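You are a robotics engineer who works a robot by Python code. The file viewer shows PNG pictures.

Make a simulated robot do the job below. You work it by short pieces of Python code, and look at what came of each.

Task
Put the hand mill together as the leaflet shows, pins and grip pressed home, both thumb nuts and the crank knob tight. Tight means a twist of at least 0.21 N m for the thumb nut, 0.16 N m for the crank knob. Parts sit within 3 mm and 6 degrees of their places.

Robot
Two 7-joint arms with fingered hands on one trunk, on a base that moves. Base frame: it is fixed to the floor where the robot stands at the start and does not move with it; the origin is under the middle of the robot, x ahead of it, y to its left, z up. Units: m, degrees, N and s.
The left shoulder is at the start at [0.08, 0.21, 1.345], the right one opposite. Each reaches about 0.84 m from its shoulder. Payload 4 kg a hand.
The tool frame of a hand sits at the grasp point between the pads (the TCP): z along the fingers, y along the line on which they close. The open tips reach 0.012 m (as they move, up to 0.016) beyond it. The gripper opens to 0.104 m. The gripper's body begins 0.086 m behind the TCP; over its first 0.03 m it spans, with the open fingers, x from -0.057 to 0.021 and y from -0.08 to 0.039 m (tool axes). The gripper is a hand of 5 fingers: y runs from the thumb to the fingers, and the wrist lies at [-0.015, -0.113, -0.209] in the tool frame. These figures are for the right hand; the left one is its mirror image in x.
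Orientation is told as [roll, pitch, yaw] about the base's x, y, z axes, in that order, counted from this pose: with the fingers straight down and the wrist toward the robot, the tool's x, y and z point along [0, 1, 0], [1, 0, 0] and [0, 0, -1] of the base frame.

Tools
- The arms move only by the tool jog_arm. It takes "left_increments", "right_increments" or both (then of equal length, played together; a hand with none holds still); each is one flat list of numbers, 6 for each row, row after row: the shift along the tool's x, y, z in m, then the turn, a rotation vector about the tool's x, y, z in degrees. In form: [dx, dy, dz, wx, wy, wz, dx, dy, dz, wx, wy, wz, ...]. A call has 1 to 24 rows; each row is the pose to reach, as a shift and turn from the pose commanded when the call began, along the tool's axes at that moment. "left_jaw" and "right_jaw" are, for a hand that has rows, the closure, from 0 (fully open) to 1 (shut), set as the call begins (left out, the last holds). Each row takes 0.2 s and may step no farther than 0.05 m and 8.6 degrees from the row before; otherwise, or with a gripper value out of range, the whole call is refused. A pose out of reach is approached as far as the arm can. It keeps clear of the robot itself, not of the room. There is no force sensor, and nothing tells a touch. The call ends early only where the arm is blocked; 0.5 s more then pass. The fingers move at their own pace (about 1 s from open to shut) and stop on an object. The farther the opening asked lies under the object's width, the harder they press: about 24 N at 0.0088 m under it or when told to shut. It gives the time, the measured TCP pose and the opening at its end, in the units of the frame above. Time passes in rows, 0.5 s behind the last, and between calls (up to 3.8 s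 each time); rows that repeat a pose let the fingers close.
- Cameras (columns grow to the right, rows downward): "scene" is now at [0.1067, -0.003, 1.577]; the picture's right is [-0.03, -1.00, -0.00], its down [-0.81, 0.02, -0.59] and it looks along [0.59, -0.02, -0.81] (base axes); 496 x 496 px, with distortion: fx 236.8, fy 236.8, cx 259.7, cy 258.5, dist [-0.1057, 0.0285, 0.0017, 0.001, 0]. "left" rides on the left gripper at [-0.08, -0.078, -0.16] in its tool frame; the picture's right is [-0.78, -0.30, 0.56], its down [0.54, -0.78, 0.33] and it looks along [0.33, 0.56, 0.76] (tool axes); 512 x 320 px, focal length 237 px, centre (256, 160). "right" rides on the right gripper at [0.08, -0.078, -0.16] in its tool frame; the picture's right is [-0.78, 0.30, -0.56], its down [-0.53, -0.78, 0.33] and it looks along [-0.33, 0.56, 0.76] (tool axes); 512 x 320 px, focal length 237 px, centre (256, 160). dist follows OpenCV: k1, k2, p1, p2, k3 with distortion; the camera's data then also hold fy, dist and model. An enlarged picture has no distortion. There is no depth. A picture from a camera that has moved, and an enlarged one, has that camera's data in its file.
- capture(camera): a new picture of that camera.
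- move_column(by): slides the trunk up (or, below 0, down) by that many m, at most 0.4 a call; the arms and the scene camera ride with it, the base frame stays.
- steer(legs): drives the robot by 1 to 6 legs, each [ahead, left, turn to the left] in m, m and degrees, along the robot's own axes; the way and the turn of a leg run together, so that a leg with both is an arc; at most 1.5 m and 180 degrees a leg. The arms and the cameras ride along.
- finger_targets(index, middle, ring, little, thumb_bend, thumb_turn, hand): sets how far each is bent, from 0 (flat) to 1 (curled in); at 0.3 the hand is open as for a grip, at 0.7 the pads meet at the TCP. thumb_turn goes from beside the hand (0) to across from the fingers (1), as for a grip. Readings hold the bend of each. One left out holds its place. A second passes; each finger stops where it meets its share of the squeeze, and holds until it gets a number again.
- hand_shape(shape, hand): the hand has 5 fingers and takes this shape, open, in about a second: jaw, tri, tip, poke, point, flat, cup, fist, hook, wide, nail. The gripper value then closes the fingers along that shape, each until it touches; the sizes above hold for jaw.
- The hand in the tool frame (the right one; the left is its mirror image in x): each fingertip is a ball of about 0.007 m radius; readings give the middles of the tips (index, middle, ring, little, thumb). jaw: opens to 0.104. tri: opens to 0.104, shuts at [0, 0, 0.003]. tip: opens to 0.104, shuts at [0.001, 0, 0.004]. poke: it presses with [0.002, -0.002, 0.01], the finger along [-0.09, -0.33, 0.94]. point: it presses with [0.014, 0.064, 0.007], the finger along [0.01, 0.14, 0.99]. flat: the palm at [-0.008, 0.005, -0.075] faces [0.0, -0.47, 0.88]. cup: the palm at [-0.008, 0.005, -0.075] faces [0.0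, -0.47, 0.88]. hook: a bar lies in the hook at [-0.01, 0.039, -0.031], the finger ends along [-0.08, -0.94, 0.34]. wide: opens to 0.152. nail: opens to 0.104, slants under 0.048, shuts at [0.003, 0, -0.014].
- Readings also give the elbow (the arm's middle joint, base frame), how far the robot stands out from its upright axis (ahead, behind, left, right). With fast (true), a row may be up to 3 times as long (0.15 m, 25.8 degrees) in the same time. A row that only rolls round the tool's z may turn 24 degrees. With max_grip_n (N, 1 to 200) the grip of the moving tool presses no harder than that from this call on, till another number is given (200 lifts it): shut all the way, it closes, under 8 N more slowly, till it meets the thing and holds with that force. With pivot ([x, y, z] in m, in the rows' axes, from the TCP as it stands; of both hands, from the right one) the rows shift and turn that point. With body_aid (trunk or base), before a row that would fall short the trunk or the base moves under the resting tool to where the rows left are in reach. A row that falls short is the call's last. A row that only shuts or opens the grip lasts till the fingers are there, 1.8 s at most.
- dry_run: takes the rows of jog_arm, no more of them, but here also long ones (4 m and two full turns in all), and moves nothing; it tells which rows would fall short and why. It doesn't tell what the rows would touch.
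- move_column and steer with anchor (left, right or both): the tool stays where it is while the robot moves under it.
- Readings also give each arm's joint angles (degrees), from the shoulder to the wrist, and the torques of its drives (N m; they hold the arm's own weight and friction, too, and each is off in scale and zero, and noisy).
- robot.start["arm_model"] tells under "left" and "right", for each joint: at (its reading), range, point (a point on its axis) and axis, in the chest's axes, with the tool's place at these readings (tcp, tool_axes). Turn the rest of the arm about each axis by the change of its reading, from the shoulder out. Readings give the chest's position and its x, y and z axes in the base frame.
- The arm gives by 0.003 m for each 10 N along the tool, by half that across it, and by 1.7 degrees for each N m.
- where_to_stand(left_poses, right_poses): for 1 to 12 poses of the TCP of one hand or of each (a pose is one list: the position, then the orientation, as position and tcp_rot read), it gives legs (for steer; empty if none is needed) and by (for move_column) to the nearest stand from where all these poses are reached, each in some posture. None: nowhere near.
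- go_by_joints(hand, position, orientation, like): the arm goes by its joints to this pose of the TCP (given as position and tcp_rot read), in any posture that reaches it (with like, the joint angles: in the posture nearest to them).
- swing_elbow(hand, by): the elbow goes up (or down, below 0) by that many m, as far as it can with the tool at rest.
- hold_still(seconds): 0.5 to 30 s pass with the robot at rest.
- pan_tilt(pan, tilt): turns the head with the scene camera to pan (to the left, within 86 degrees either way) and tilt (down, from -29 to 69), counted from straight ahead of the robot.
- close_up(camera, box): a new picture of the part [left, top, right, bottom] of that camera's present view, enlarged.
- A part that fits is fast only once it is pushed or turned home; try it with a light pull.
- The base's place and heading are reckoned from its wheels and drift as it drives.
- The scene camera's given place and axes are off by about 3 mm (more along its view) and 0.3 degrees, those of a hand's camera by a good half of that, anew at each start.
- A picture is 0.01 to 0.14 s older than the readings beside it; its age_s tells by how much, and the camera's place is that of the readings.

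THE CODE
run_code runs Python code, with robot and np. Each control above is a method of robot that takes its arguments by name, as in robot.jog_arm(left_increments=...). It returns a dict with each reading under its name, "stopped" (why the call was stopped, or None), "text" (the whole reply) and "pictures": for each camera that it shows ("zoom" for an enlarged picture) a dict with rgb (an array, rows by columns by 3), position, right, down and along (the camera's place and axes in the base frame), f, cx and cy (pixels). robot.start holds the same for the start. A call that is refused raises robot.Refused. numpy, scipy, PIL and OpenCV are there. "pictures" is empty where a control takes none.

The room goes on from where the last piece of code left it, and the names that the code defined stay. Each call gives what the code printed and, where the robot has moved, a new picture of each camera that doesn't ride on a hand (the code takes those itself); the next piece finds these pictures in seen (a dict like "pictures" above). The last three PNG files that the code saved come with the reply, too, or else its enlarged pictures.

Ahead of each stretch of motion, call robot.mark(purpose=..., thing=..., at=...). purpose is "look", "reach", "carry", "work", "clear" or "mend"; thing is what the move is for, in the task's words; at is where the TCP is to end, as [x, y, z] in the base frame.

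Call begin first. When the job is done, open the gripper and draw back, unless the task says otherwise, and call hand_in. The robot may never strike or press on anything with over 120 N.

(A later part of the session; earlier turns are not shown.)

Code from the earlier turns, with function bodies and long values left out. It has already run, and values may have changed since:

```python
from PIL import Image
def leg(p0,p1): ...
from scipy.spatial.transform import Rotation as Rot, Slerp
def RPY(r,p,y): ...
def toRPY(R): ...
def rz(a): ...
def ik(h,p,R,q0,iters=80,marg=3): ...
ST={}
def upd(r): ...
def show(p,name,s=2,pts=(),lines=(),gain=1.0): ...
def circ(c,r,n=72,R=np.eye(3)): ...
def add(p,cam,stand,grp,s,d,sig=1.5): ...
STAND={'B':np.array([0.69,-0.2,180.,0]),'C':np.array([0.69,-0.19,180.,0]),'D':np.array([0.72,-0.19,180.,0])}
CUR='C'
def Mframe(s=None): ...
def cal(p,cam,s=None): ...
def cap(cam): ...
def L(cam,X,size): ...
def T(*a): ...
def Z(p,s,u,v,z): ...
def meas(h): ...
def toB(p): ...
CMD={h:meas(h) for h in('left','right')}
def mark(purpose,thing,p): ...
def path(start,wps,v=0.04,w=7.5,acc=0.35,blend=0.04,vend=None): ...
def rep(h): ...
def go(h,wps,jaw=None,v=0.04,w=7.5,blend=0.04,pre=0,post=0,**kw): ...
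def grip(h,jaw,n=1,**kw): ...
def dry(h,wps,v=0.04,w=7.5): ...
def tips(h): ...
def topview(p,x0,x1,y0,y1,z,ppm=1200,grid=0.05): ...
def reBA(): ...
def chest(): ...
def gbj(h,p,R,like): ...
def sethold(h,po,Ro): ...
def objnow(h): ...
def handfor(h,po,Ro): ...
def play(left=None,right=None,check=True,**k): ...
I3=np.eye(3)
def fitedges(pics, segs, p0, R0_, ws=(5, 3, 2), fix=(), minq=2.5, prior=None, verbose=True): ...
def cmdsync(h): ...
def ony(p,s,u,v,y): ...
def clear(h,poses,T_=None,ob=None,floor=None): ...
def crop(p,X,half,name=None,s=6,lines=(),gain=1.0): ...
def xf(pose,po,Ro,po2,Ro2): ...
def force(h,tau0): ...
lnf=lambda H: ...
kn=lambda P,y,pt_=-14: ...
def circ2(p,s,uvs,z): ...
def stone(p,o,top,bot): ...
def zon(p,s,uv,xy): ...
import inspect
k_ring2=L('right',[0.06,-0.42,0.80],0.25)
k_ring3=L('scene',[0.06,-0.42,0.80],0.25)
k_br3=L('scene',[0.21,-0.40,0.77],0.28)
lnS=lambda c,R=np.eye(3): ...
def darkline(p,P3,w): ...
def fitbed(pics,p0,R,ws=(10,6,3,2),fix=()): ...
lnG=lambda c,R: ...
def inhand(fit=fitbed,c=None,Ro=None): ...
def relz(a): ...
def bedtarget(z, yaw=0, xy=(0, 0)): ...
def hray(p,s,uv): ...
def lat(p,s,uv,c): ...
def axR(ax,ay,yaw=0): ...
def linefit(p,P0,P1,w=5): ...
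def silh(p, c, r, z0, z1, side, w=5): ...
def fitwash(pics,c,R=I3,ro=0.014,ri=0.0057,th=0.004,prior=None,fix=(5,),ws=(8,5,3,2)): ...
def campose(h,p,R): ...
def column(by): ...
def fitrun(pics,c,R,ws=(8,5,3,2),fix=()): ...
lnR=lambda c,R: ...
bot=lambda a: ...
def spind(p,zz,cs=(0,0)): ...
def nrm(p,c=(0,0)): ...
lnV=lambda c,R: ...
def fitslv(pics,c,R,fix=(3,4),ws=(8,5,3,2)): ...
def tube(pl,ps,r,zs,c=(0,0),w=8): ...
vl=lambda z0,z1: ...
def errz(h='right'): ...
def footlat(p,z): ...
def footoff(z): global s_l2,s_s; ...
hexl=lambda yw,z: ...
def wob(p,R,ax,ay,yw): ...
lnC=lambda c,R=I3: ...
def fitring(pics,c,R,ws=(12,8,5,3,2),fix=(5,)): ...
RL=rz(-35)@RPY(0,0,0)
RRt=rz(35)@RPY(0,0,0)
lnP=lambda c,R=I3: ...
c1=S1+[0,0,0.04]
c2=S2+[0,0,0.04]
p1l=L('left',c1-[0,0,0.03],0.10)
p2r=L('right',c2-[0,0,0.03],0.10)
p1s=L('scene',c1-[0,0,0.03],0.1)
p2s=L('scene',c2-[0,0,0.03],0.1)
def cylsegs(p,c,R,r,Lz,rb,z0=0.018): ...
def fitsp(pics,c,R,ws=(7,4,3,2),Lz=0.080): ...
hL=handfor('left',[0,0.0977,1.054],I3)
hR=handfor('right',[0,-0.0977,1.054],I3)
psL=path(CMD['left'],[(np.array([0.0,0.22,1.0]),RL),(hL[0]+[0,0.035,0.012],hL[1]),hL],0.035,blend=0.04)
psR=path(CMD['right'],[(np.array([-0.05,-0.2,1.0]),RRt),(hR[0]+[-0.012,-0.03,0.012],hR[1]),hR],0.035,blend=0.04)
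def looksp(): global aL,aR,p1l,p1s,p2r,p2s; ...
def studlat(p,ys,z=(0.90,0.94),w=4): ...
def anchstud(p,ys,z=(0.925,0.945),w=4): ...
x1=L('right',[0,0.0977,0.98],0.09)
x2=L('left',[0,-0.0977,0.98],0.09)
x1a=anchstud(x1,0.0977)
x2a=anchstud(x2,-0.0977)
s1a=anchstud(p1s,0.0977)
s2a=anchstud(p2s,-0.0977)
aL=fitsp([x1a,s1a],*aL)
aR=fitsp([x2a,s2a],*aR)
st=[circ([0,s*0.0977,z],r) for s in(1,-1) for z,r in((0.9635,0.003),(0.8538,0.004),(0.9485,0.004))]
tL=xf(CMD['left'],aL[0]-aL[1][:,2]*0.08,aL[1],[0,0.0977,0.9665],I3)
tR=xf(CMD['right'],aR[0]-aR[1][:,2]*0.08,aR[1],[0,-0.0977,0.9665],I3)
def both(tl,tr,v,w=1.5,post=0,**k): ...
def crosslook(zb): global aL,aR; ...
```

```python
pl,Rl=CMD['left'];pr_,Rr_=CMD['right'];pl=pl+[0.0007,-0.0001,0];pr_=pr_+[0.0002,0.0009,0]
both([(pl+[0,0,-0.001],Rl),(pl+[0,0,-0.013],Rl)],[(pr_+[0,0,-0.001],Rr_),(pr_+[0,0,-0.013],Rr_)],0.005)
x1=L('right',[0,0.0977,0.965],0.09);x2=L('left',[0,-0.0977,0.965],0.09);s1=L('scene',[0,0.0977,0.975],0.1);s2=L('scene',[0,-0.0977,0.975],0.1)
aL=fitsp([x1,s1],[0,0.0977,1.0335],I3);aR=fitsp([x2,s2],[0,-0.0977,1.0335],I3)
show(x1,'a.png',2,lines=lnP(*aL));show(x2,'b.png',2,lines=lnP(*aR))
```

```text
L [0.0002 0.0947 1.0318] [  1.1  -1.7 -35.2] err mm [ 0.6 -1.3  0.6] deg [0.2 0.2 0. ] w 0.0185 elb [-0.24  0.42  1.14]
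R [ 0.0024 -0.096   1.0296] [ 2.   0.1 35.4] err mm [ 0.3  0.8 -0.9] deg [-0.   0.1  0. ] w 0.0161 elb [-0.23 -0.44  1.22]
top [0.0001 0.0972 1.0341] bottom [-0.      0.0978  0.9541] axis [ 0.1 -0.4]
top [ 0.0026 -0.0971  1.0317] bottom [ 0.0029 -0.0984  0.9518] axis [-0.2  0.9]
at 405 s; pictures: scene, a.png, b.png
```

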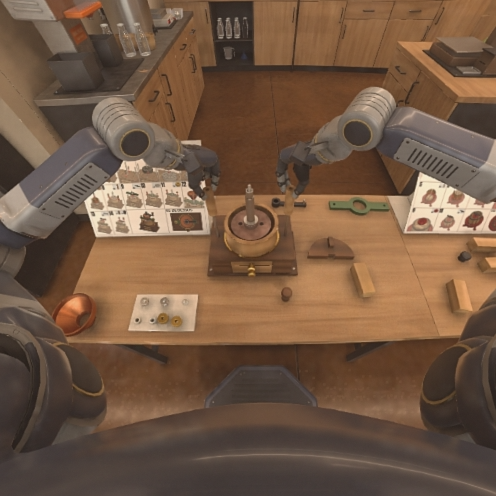

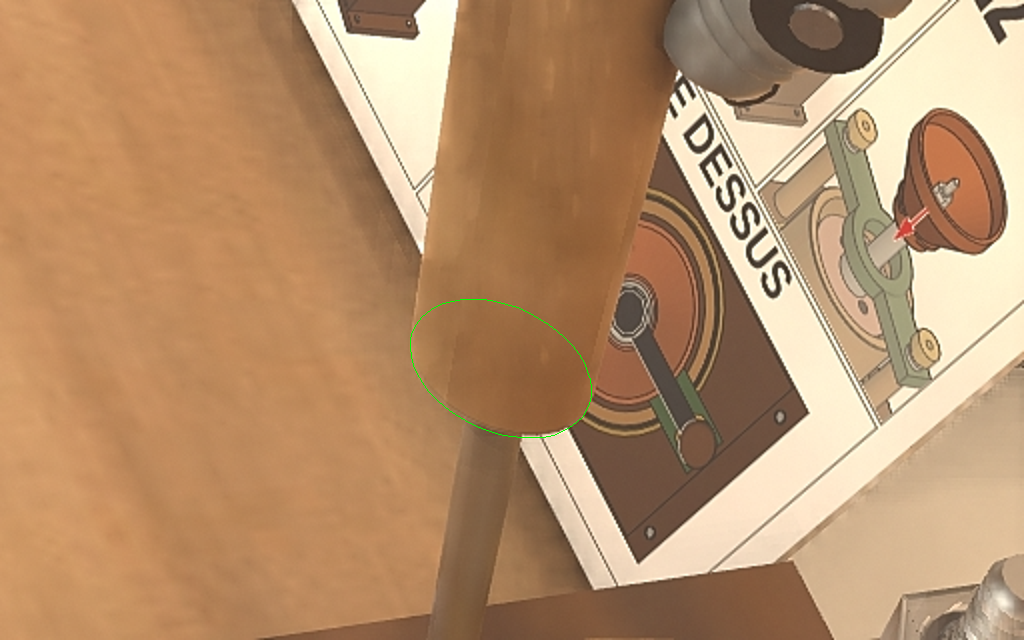

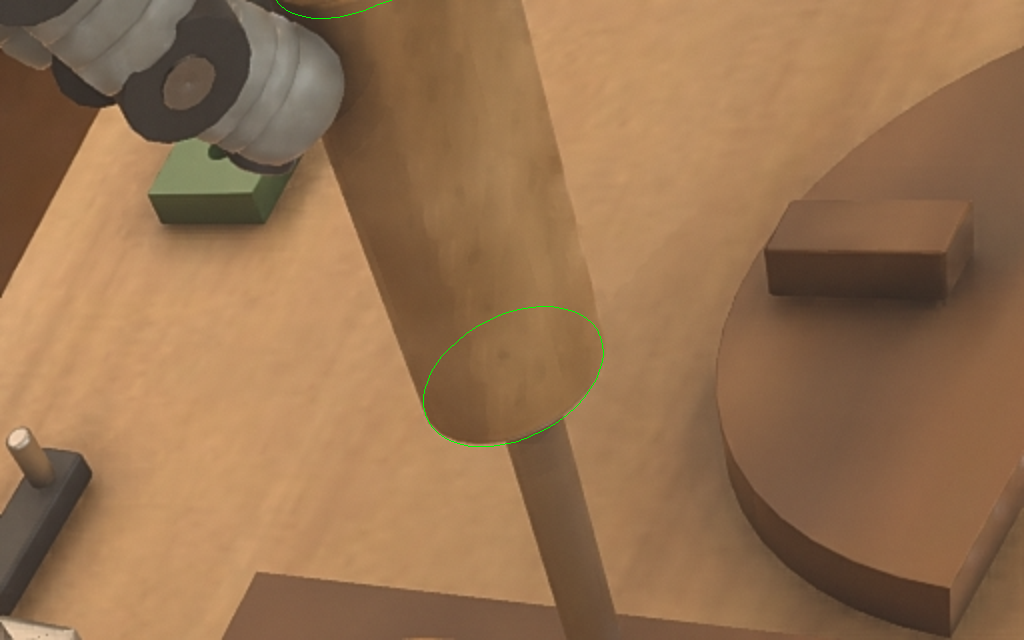

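```python
both([(pl+[0,0,-0.1125],Rl)],[(pr_+[0,0,-0.1125],Rr_)],0.022)
s1=L('scene',[0,0,0.9],0.2)
fs=lnP(np.array([0,0.0977,0.9338]))+lnP(np.array([0,-0.0977,0.9338]))
show(s1,'a.png',2,lines=fs)
topview(k_br3,0.15,0.28,-0.54,-0.25,0.773,3400,0.02).save('b.png')
b_l=L('left',[0.21,-0.40,0.77],0.25);show(b_l,'c.png',2)
```

```text
L [0.0004 0.097  0.9326] [  1.1  -1.8 -35.3] err mm [0.8 1.  0.9] deg [ 0.1  0.1 -0.1] w 0.0208 elb [-0.27  0.41  1.08]
R [ 0.0013 -0.0963  0.9324] [ 2.   0.1 35.4] err mm [-0.8  0.5  1.4] deg [-0.   0.1  0. ] w 0.0161 elb [-0.23 -0.44  1.18]
at 407 s; pictures: scene, a.png, b.png, c.png
```

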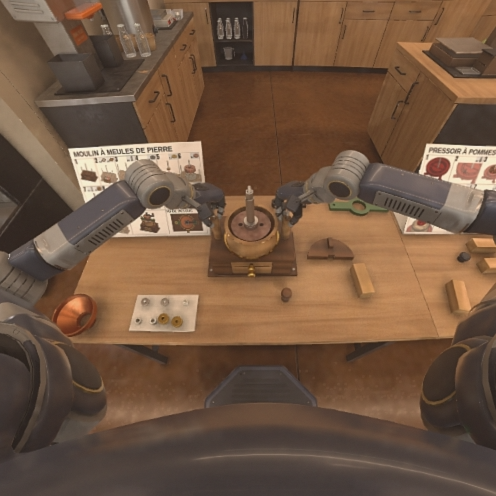

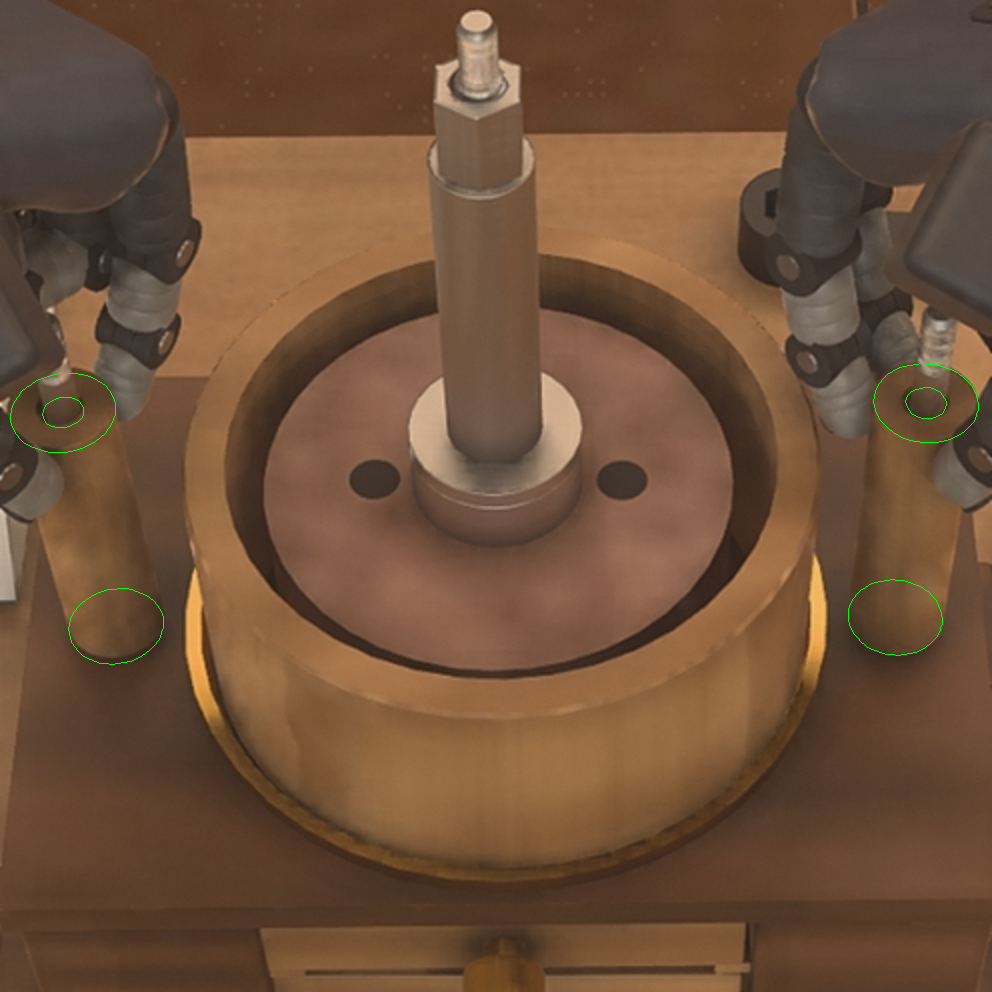

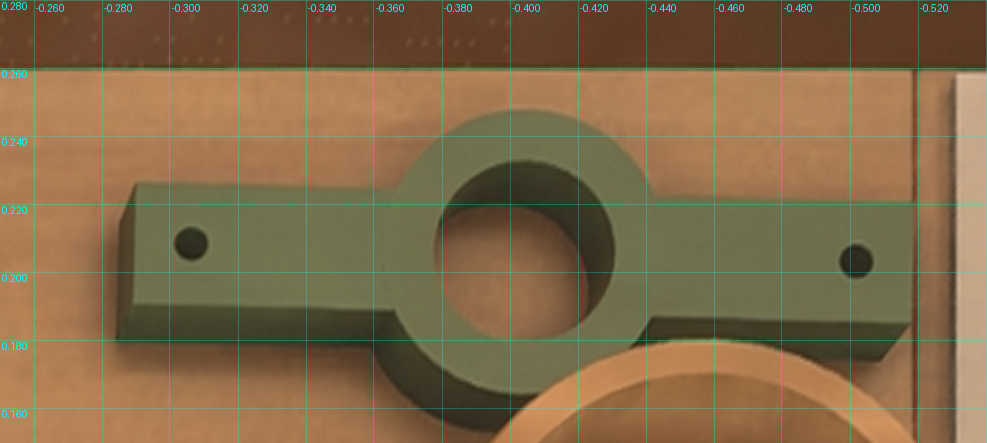

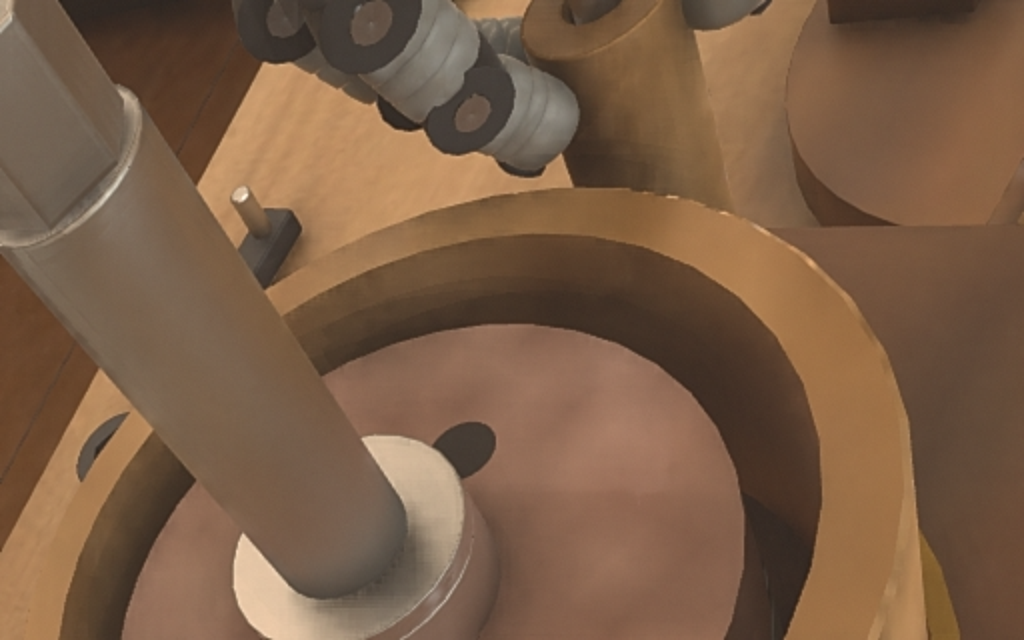

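```python
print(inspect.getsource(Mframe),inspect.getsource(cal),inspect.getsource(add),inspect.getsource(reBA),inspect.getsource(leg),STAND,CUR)
BRc=np.array([0.2057,-0.404,0.773]);RB=rz(-1.5)@RPY(0,0,0)
pBr=BRc+rz(-1.5)@[0,-0.053,0]+[0,0,-0.0045+0.004]
Rm,tm=Mframe()
print(robot.where_to_stand(right_poses=[toB(pBr)+[float(a) for a in toRPY(Rm@RB)],toB([0,-0.053,1.07])+[float(a) for a in toRPY(Rm@RB)]])['text'])
for dx,dz in((0.05,0),(0.06,0),(0.08,0)):
    Rc_,pc=chest();q,e,Ps=ik('right',Rc_.T@(pBr-pc-[dx,0,dz]),Rc_.T@RB,[20,50,0,40,20,-100,0]);print(dx,np.round(q),e)
```

```text
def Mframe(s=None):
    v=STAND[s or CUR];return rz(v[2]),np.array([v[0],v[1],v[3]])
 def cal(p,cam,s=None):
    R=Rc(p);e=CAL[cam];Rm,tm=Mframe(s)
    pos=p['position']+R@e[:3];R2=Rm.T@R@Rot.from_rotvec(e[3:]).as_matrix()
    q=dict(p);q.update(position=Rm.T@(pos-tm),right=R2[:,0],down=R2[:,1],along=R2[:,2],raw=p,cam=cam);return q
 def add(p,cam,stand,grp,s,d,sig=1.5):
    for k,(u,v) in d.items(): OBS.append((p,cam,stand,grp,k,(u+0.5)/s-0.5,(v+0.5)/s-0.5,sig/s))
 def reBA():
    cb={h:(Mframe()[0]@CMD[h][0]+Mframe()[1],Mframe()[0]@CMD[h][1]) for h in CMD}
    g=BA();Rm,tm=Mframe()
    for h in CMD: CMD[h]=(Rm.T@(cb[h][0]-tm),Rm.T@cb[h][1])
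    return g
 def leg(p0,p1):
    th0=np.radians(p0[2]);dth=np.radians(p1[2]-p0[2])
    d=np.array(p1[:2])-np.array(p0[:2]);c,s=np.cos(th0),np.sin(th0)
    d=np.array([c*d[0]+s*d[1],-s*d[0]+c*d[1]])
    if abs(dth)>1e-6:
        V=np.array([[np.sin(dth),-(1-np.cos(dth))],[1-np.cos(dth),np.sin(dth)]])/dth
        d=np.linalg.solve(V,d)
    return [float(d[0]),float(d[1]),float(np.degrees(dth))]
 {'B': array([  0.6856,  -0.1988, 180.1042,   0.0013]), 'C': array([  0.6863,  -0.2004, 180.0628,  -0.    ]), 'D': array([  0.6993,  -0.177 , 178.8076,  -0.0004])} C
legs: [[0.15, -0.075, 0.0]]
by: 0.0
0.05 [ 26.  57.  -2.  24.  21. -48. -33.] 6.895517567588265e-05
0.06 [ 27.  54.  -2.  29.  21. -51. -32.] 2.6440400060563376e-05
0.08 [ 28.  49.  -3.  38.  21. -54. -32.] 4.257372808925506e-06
at 407 s; pictures: scene
```

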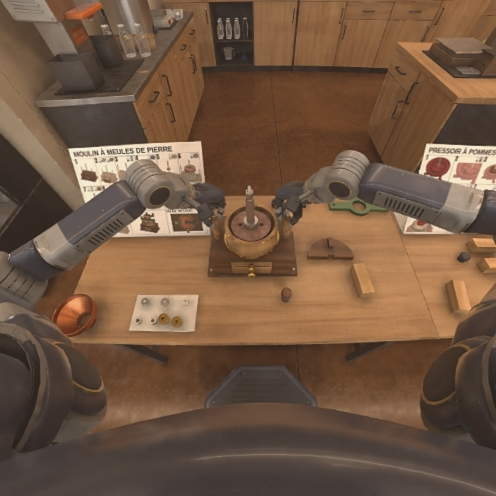

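```python
print('board corner',Z(k_ring3,2,778,518,0.762),T((k_ring3,2,778,518),(k_ring2,2,742,523))[0] if 0 else '', 'plate',Z(k_ring3,2,607,102,0.762))
for uv in[(933,0),(850,270)]: print(ony(k_ring3,2,*uv,-0.535),ony(k_ring3,2,*uv,-0.545))
mark('clear','spacers',[0,-0.0977,0.99])
play(left=[CMD['left']],right=[CMD['right']],lj=0.66,rj=0.66,max_grip_n=200,check=False)
pl,Rl=CMD['left'];pr_,Rr_=CMD['right']
RO2=rz(-65)@RPY(0,-22,0)
psL=path(CMD['left'],[(pl+[0,0,0.06],Rl),(np.array([-0.15,0.26,1.0]),RO2)],0.035,blend=0.025)
psR=path(CMD['right'],[(pr_+[0,0,0.06],Rr_),(np.array([0.06,-0.27,0.97]),rz(20)@RPY(0,0,0)),(pBr+[-0.07,0.02,0.07],RB)],0.04,blend=0.025)
print(clear('left',psL),clear('right',psR))
mark('reach','bridge',pBr)
play(left=psL,right=psR)
s1=L('scene',[0,0,0.9],0.26);show(s1,'a.png',2,lines=fs)
```

```text
board corner [ 0.0786 -0.5409  0.762 ]  plate [ 0.2683 -0.5392  0.762 ]
[ 0.1571 -0.535   0.917 ] [ 0.1684 -0.545   0.9062]
[ 0.116  -0.535   0.8432] [ 0.1265 -0.545   0.831 ]
L [0.0007 0.0992 0.9322] [  1.1  -1.8 -35.2] err mm [1.1 3.2 0.5] deg [0.1 0.1 0. ] w 0.0362 elb [-0.27  0.41  1.09]
R [ 0.0004 -0.0956  0.9327] [ 2.1  0.  35.4] err mm [-1.7  1.2  1.7] deg [0.1 0.1 0. ] w 0.0351 elb [-0.23 -0.44  1.18]
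{'spindle': (0.0569, 'palm', 0), 'studL': (0.0106, 'f1', 0), 'studR': (0.1577, 'f0', 0), 'sleeve': (0.051, 'palm', 0)} {'spindle': (0.0584, 'f0', 1), 'studL': (0.1557, 'f0', 0), 'studR': (0.0104, 'thumb', 0), 'sleeve': (0.0524, 'f0', 1)}
L [-0.1506  0.2614  0.9998] [  0.  -22.  -65.1] err mm [-0.6  1.4 -0.2] deg [ 0.   0.  -0.1] w 0.0356 elb [-0.49  0.44  1.02]
R [ 0.134  -0.4359  0.8409] [-0.   0.3 -1.6] err mm [-0.3  1.1 -1.6] deg [ 0.   0.3 -0.1] w 0.0354 elb [-0.28 -0.47  1.11]
at 412 s; pictures: scene, a.png
```

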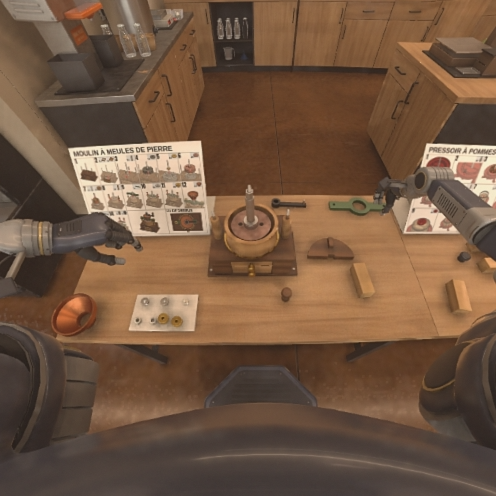

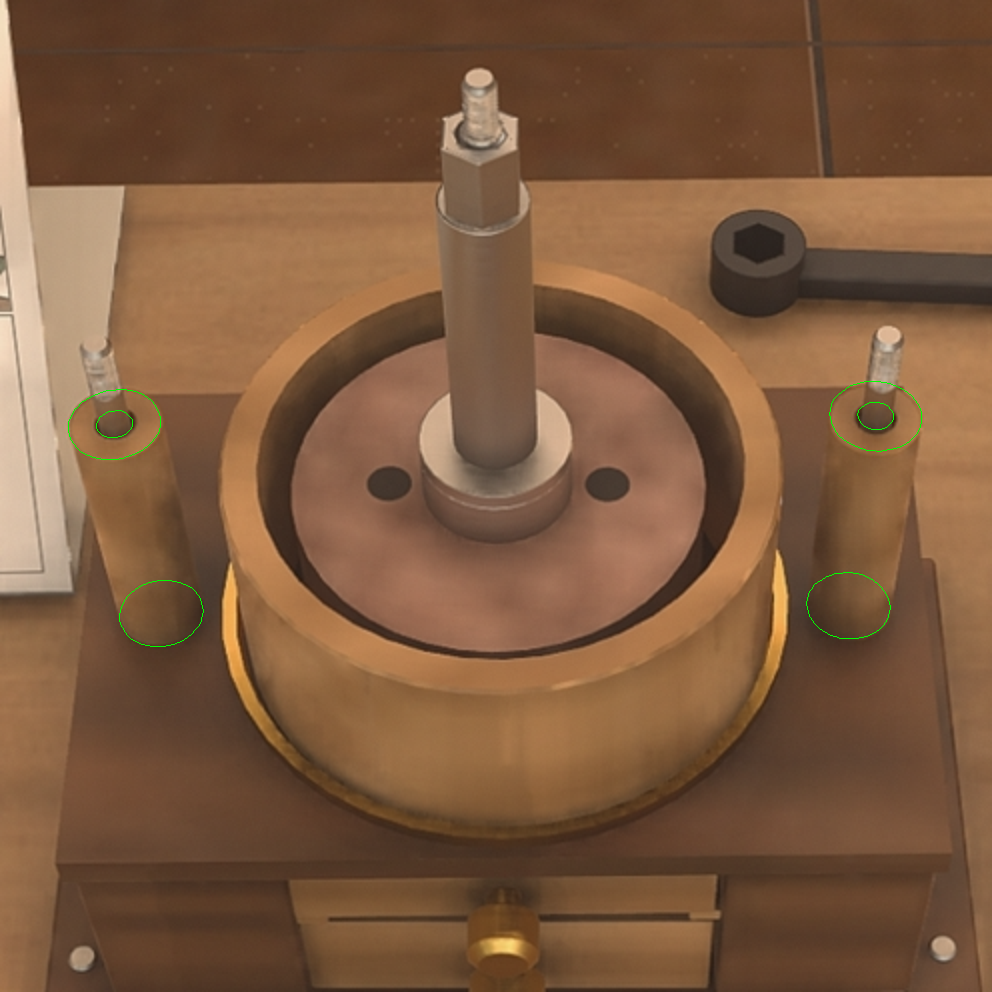

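```python
MSEG=[circ([0,0,1.045],0.0027,24),circ([0,0.0977,0.9635],0.0027,24),circ([0,-0.0977,0.9635],0.0027,24),circ([-0.0651,0.1288,0.7703],0.0036,24),circ([-0.0651,-0.1288,0.7703],0.0036,24),
 circ([0,0,0.9178],0.0638,90),circ([0,0.0288,0.9097],0.0058,30),circ([0,-0.0288,0.9097],0.0058,30),np.array([[-0.0828,-0.1195,0.8538],[-0.0828,0.1195,0.8538]]),np.array([[-0.0828,-0.1195,0.8538],[-0.02,-0.1195,0.8538]]),np.array([[-0.0828,0.1195,0.8538],[-0.02,0.1195,0.8538]])]
def millfit(p,c=np.zeros(3),R=I3,ws=(8,5,3,2)): return fitedges([p],[MSEG],c,R,ws=ws,fix=(2,3,4),minq=3)
m0=millfit(s1,ws=(3,2))
old={h:meas(h) for h in CMD}
r=upd(robot.steer(legs=[[0.07,-0.015,0]]));print(r['stopped'],ST['robot x, y, heading'],ST['chest position'])
s1=L('scene',[0,0,0.9],0.26)
m1=millfit(s1)
show(s1,'a.png',2,lines=[m1[0]+S@m1[1].T for S in MSEG])
```

```text
fit [-0.     -0.0002  0.    ] [ 0.    0.   -0.08] med 0.51 333
None [1.1448, -0.1657, 179.4] [1.1378, -0.1634, 1.1855]
fit [-0.0012 -0.0001  0.    ] [ 0.    0.   -0.04] med 0.5 338
at 414 s; pictures: scene, a.png
```

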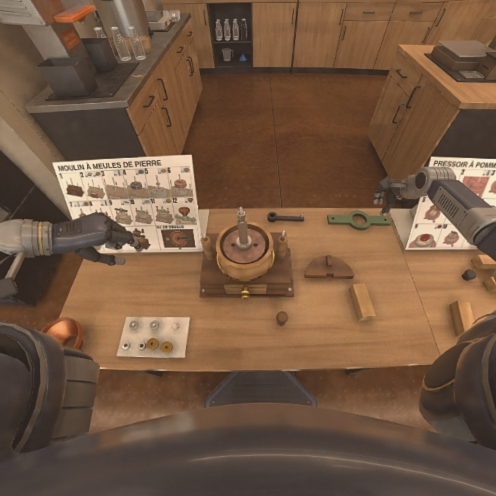

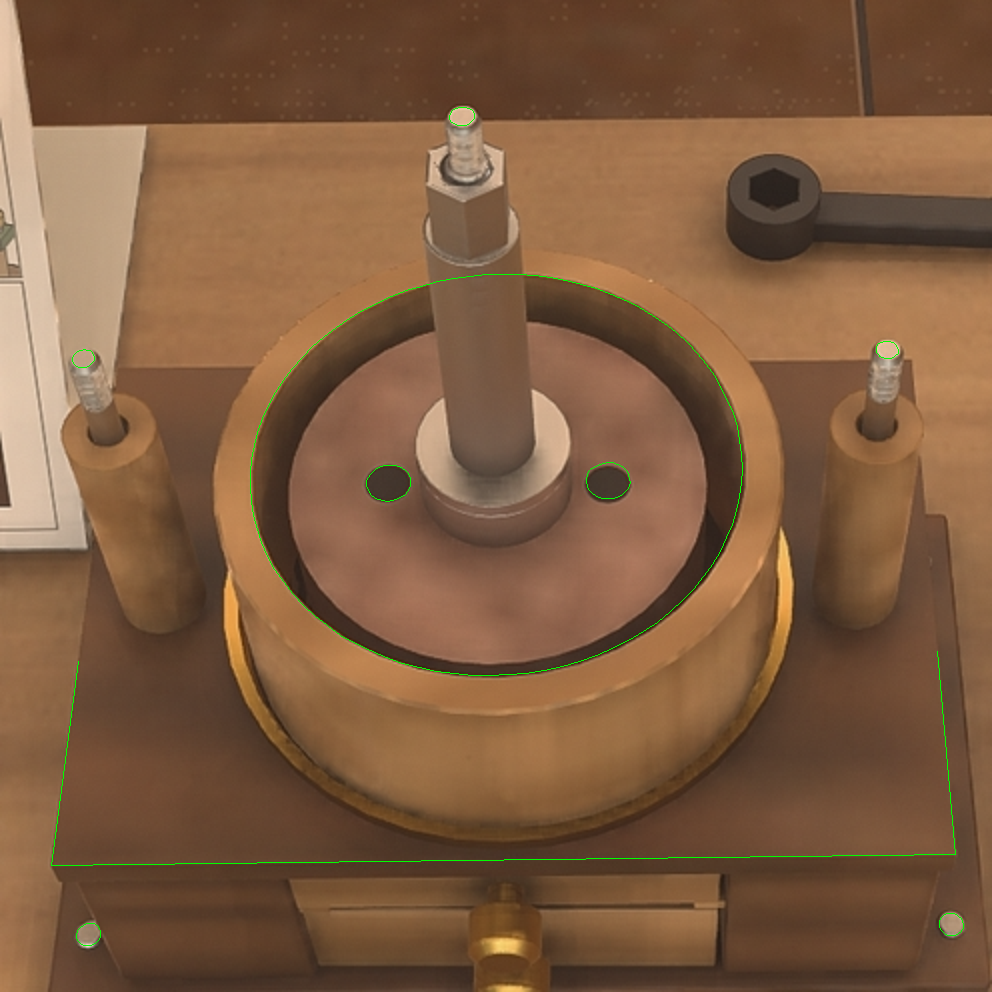

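```python
Rm,tm=Mframe();t2=tm+Rm@[-0.0012,0.0001,0];STAND['E']=np.array([t2[0],t2[1],STAND['C'][2]+0.02,STAND['C'][3]]);CUR='E'
for h in CMD:
    CMD[h]=(CMD[h][0]+[0.066,-0.012,0],CMD[h][1]);print(np.round(cmdsync(h)*1000,1));rep(h)
def arcP(a0,a1,r,z=0,n=30): return np.array([rz(t)@[r,0,0]+[0,0,z] for t in np.linspace(a0,a1,n)])
BSEG=[circ([0,0,0],0.0265,70),circ([0,0.0977,0],0.005,30),circ([0,-0.0977,0],0.005,30),arcP(-60,60,0.0423),arcP(120,240,0.0423)]+[np.array([[sx*0.018,sy*0.042,0],[sx*0.018,sy*0.1143,0]]) for sx in(1,-1) for sy in(1,-1)]+[np.array([[-0.018,sy*0.1143,0],[0.018,sy*0.1143,0]]) for sy in(1,-1)]
lnB=lambda c,R:[c+S@R.T for S in BSEG]
def fitbr(pics,c,R,ws=(8,5,3,2),fix=()):
    c,R=fitedges(pics,[BSEG]*len(pics),c,R,ws=ws,fix=fix,minq=3,verbose=False)
    print('bridge',np.round(c,4),'yaw',round(Rot.from_matrix(R).as_euler('zyx',degrees=True)[0],2),'axis',np.round(np.degrees(R[:2,2]),1),'holes',np.round(c+R@[0,0.0977,0],4),np.round(c+R@[0,-0.0977,0],4));return c,R
b_r=L('right',BRc+[0,0.01,0],0.2);b_s=L('scene',BRc,0.26)
a1=fitbr([b_r],BRc,rz(-1.55),fix=(3,4));a2=fitbr([b_s],BRc,rz(-1.55),fix=(2,3,4))
show(b_r,'a.png',2,lines=lnB(*a1),pts=tips('right'));show(b_s,'b.png',2,lines=lnB(*a2));show(cap('left'),'c.png',2)
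```

```text
[ 2.7 -3.8 -0.5]
L [-0.0817  0.2449  0.9991] [  0.1 -22.  -65. ] err mm [-0.3  0.7 -0.4] deg [ 0.  -0.1  0.1] w 0.0356 elb [-0.42  0.42  1.02]
[ 2.6 -4.5  0.3]
R [ 0.2022 -0.453   0.8423] [ 0.1  0.2 -1.5] err mm [-0.7  0.5 -0.5] deg [0.1 0.2 0. ] w 0.0354 elb [-0.21 -0.49  1.12]
bridge [ 0.2066 -0.4047  0.7726] yaw -1.49 axis [0. 0.] holes [ 0.2092 -0.307   0.7726] [ 0.2041 -0.5023  0.7726]
bridge [ 0.2061 -0.4042  0.773 ] yaw -1.51 axis [0. 0.] holes [ 0.2087 -0.3065  0.773 ] [ 0.2035 -0.5019  0.773 ]
at 414 s; pictures: scene, a.png, b.png, c.png
```

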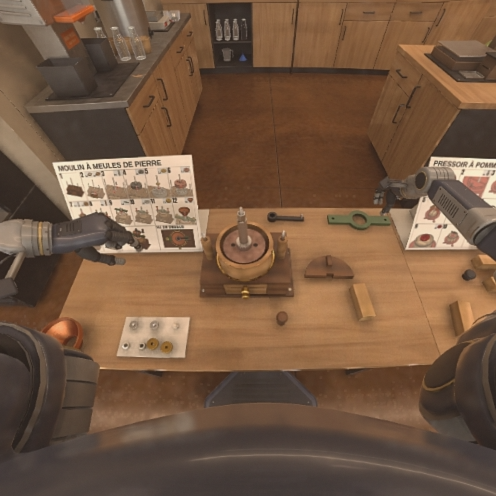

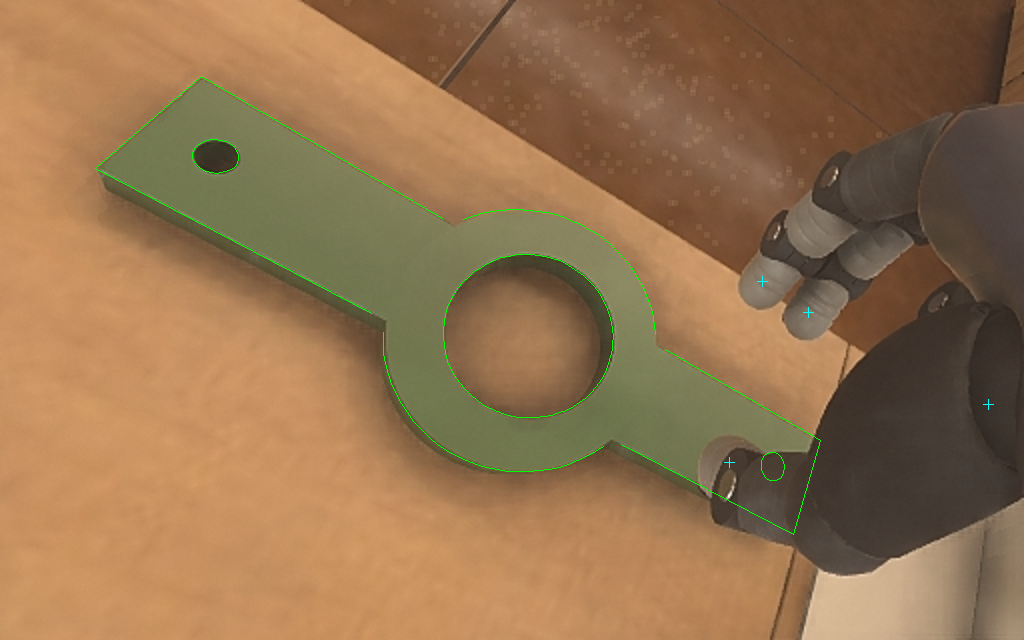

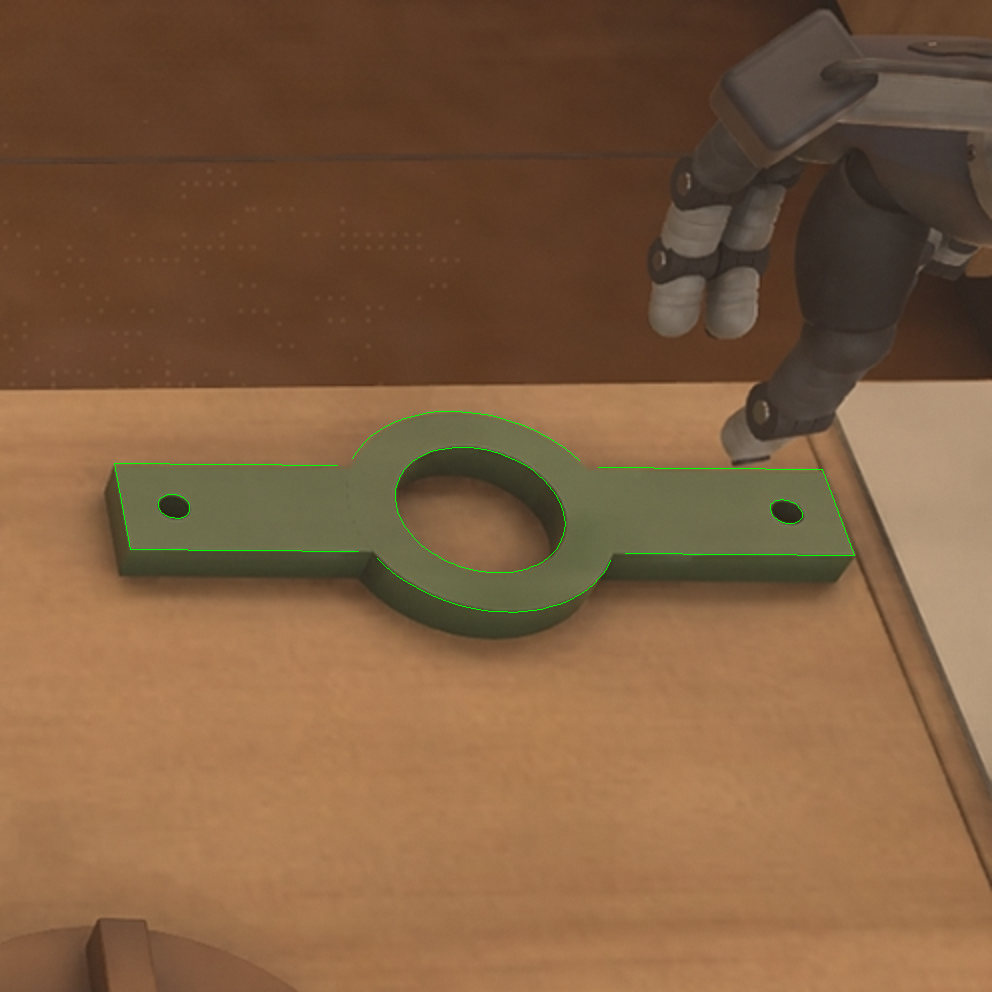

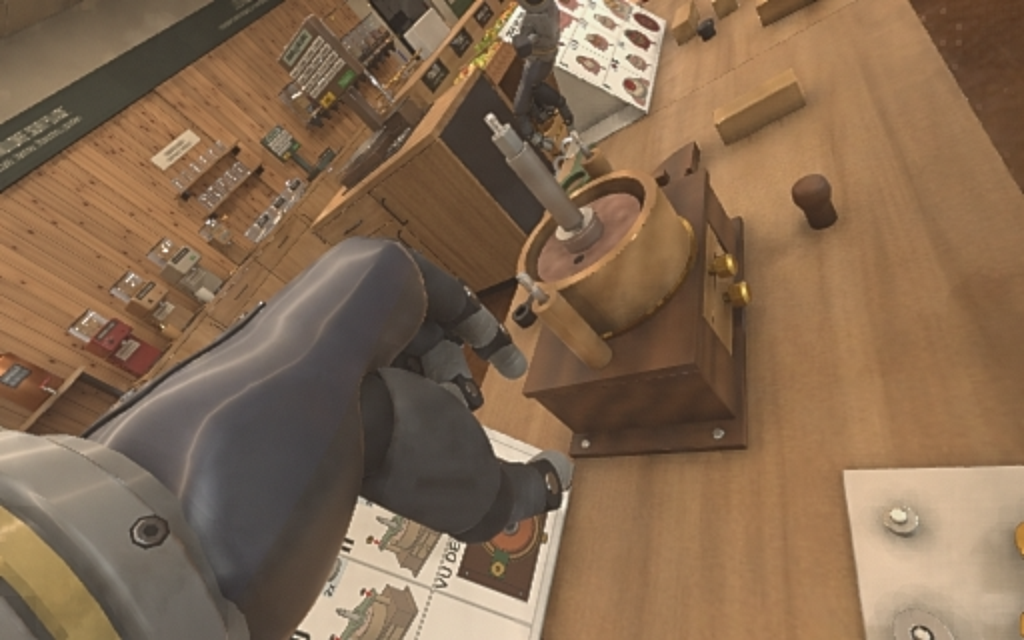

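```python
import inspect
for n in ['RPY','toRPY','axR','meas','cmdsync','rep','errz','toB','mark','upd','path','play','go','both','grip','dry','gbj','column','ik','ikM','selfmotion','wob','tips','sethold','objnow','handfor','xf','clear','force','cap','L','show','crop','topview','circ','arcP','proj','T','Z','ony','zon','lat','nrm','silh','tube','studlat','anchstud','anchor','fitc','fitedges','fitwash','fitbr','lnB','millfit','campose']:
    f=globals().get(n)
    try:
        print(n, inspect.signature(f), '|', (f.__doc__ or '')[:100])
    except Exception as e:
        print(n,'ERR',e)
print(CMD)
print(ST.keys())
```

```text
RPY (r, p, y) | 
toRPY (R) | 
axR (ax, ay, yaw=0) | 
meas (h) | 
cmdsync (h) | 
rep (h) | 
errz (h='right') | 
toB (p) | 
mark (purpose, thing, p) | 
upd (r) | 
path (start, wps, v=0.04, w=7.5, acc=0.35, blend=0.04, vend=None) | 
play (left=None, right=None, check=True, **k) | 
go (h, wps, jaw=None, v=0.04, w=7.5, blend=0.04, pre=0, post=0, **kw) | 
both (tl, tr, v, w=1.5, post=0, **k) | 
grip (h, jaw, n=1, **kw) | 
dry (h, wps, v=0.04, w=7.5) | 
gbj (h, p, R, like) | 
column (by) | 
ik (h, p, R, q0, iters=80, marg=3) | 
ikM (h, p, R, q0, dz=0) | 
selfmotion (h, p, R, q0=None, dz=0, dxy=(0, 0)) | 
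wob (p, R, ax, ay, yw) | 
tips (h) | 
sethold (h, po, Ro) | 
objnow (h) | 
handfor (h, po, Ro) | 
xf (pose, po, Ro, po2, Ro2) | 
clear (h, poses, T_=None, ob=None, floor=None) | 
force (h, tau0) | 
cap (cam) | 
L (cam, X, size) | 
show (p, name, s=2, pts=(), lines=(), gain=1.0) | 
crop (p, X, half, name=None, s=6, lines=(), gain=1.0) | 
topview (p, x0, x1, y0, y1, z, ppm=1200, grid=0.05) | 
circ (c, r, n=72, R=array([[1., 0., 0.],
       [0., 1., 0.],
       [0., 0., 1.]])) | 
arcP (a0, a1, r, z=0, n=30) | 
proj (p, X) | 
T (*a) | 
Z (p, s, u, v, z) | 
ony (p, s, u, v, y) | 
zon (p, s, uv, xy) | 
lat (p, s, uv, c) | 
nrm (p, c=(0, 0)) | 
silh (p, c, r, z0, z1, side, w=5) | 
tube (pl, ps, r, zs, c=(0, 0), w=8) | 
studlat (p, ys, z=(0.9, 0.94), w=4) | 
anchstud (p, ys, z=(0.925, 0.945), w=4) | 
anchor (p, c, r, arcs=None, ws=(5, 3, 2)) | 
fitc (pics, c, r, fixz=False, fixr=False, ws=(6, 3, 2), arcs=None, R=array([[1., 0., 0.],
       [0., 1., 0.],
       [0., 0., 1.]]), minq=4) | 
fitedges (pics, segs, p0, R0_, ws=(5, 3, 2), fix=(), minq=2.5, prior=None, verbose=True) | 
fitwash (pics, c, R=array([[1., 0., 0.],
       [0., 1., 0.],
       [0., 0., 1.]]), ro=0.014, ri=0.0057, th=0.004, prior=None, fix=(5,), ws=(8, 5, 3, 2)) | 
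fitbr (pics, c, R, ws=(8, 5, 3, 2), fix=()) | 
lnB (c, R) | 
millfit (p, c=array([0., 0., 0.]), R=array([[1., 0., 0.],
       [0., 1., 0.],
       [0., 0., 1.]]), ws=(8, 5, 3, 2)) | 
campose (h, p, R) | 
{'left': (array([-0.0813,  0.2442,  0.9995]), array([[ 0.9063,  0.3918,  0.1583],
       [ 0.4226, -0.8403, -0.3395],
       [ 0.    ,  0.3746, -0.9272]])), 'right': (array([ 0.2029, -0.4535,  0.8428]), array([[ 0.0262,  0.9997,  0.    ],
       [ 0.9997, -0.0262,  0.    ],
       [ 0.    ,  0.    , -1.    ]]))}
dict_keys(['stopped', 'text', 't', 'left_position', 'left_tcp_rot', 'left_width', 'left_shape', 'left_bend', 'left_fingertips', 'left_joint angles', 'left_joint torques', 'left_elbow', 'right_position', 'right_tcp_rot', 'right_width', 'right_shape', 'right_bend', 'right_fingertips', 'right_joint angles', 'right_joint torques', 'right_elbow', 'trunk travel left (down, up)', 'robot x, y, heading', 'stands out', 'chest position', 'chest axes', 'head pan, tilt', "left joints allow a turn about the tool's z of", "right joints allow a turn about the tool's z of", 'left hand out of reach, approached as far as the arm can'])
at 414 s; pictures: none, as the robot has not moved
```

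```python
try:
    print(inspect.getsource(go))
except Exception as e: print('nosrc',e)
import dis
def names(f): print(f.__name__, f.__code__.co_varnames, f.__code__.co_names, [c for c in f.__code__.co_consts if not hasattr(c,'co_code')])
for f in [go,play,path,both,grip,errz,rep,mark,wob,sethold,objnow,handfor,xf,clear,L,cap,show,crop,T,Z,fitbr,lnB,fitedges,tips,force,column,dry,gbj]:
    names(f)
print(BSEG if len(str(BSEG))<1500 else len(BSEG))
pr=cap('right'); ps=cap('scene'); pl=cap('left')
show(pr,'a_r'); show(ps,'a_s'); show(pl,'a_l')
```

```text
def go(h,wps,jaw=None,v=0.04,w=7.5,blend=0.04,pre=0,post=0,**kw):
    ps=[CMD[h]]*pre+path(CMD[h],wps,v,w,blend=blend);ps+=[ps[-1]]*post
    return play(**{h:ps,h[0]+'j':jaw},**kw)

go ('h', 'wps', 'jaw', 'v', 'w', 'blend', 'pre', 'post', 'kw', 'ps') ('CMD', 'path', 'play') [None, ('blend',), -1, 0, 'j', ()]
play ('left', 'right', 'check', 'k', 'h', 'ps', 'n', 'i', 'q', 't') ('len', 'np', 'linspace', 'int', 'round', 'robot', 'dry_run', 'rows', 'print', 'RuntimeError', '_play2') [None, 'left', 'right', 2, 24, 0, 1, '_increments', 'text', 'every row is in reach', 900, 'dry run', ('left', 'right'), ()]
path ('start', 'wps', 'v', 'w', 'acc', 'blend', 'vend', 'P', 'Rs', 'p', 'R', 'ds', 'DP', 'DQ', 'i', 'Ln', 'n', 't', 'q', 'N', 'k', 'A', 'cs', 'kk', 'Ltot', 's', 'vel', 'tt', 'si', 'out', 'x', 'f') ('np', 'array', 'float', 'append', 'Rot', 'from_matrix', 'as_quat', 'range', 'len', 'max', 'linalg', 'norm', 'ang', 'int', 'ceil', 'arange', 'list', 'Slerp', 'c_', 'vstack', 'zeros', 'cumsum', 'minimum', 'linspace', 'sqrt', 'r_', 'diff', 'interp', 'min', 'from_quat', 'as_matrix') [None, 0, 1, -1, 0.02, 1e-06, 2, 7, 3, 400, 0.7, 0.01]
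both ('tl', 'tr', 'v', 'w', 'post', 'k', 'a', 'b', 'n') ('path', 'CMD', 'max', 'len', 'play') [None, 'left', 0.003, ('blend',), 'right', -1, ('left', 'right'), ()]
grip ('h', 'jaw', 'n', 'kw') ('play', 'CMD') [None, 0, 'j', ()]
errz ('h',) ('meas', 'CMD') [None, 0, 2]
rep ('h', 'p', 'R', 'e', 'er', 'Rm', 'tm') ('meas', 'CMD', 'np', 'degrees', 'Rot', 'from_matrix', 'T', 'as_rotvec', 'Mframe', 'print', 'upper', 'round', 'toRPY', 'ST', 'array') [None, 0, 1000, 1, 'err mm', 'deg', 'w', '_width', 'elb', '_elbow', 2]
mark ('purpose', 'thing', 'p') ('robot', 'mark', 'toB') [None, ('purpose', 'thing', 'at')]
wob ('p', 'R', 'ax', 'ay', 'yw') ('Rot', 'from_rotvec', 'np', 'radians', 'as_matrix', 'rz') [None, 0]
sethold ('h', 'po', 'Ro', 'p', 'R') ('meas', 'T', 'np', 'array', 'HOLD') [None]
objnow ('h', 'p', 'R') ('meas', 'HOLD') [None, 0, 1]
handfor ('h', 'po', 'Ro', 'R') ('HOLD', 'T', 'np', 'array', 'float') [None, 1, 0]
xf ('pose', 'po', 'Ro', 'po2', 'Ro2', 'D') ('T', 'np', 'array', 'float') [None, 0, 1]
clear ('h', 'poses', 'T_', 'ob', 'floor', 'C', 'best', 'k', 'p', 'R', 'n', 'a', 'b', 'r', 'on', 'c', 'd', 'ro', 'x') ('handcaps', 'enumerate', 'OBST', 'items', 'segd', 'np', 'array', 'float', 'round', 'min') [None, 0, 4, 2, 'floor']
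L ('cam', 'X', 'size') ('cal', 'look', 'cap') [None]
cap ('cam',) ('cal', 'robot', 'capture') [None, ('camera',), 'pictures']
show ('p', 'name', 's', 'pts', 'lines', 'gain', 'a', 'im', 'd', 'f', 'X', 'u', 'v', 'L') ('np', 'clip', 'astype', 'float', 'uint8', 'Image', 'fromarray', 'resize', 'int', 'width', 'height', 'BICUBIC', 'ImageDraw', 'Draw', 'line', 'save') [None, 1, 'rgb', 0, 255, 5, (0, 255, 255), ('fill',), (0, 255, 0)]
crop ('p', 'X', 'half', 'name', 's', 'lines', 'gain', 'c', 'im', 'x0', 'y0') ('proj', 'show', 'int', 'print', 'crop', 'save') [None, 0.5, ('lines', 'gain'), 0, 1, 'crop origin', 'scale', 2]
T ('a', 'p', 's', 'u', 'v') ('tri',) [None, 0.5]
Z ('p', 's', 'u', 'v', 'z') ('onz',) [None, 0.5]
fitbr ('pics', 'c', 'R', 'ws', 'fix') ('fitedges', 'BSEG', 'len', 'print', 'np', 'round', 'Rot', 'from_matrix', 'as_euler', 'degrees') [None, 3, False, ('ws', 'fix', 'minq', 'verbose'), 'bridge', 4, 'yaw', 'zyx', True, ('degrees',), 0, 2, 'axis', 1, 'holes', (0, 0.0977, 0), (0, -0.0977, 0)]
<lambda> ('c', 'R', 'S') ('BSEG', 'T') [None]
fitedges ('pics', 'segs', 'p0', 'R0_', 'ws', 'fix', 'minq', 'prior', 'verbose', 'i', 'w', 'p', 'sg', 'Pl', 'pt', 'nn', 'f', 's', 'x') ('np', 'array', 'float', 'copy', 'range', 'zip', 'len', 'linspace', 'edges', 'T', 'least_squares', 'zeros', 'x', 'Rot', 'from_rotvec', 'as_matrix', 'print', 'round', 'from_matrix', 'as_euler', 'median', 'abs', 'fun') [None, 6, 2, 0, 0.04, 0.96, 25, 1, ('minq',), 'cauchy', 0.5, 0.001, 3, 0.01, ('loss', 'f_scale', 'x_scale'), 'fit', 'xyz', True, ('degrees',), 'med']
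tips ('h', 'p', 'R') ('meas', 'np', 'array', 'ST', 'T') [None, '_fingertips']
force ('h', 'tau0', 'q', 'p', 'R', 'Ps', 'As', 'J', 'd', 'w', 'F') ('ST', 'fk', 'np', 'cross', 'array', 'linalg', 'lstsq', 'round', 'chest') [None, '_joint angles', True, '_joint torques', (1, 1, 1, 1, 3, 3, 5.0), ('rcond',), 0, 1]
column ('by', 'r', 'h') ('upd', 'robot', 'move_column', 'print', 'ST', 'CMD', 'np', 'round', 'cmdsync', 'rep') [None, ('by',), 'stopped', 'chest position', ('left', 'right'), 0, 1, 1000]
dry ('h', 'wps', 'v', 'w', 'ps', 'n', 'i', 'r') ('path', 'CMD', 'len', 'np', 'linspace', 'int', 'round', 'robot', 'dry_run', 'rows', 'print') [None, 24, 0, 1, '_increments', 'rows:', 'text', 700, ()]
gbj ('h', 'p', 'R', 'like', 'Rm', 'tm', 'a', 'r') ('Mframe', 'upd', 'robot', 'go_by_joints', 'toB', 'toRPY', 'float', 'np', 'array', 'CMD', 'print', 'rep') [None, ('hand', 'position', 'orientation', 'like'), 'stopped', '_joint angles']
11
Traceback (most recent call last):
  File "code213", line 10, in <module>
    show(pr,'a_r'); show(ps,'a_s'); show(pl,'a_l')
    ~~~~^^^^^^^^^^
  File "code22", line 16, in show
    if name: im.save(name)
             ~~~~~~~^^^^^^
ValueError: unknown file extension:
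at 414 s; pictures: none, as the robot has not moved
```

```python
show(pr,'a_r.png'); show(ps,'a_s.png'); show(pl,'a_l.png')
```

```text
at 414 s; pictures: a_r.png, a_s.png, a_l.png
```

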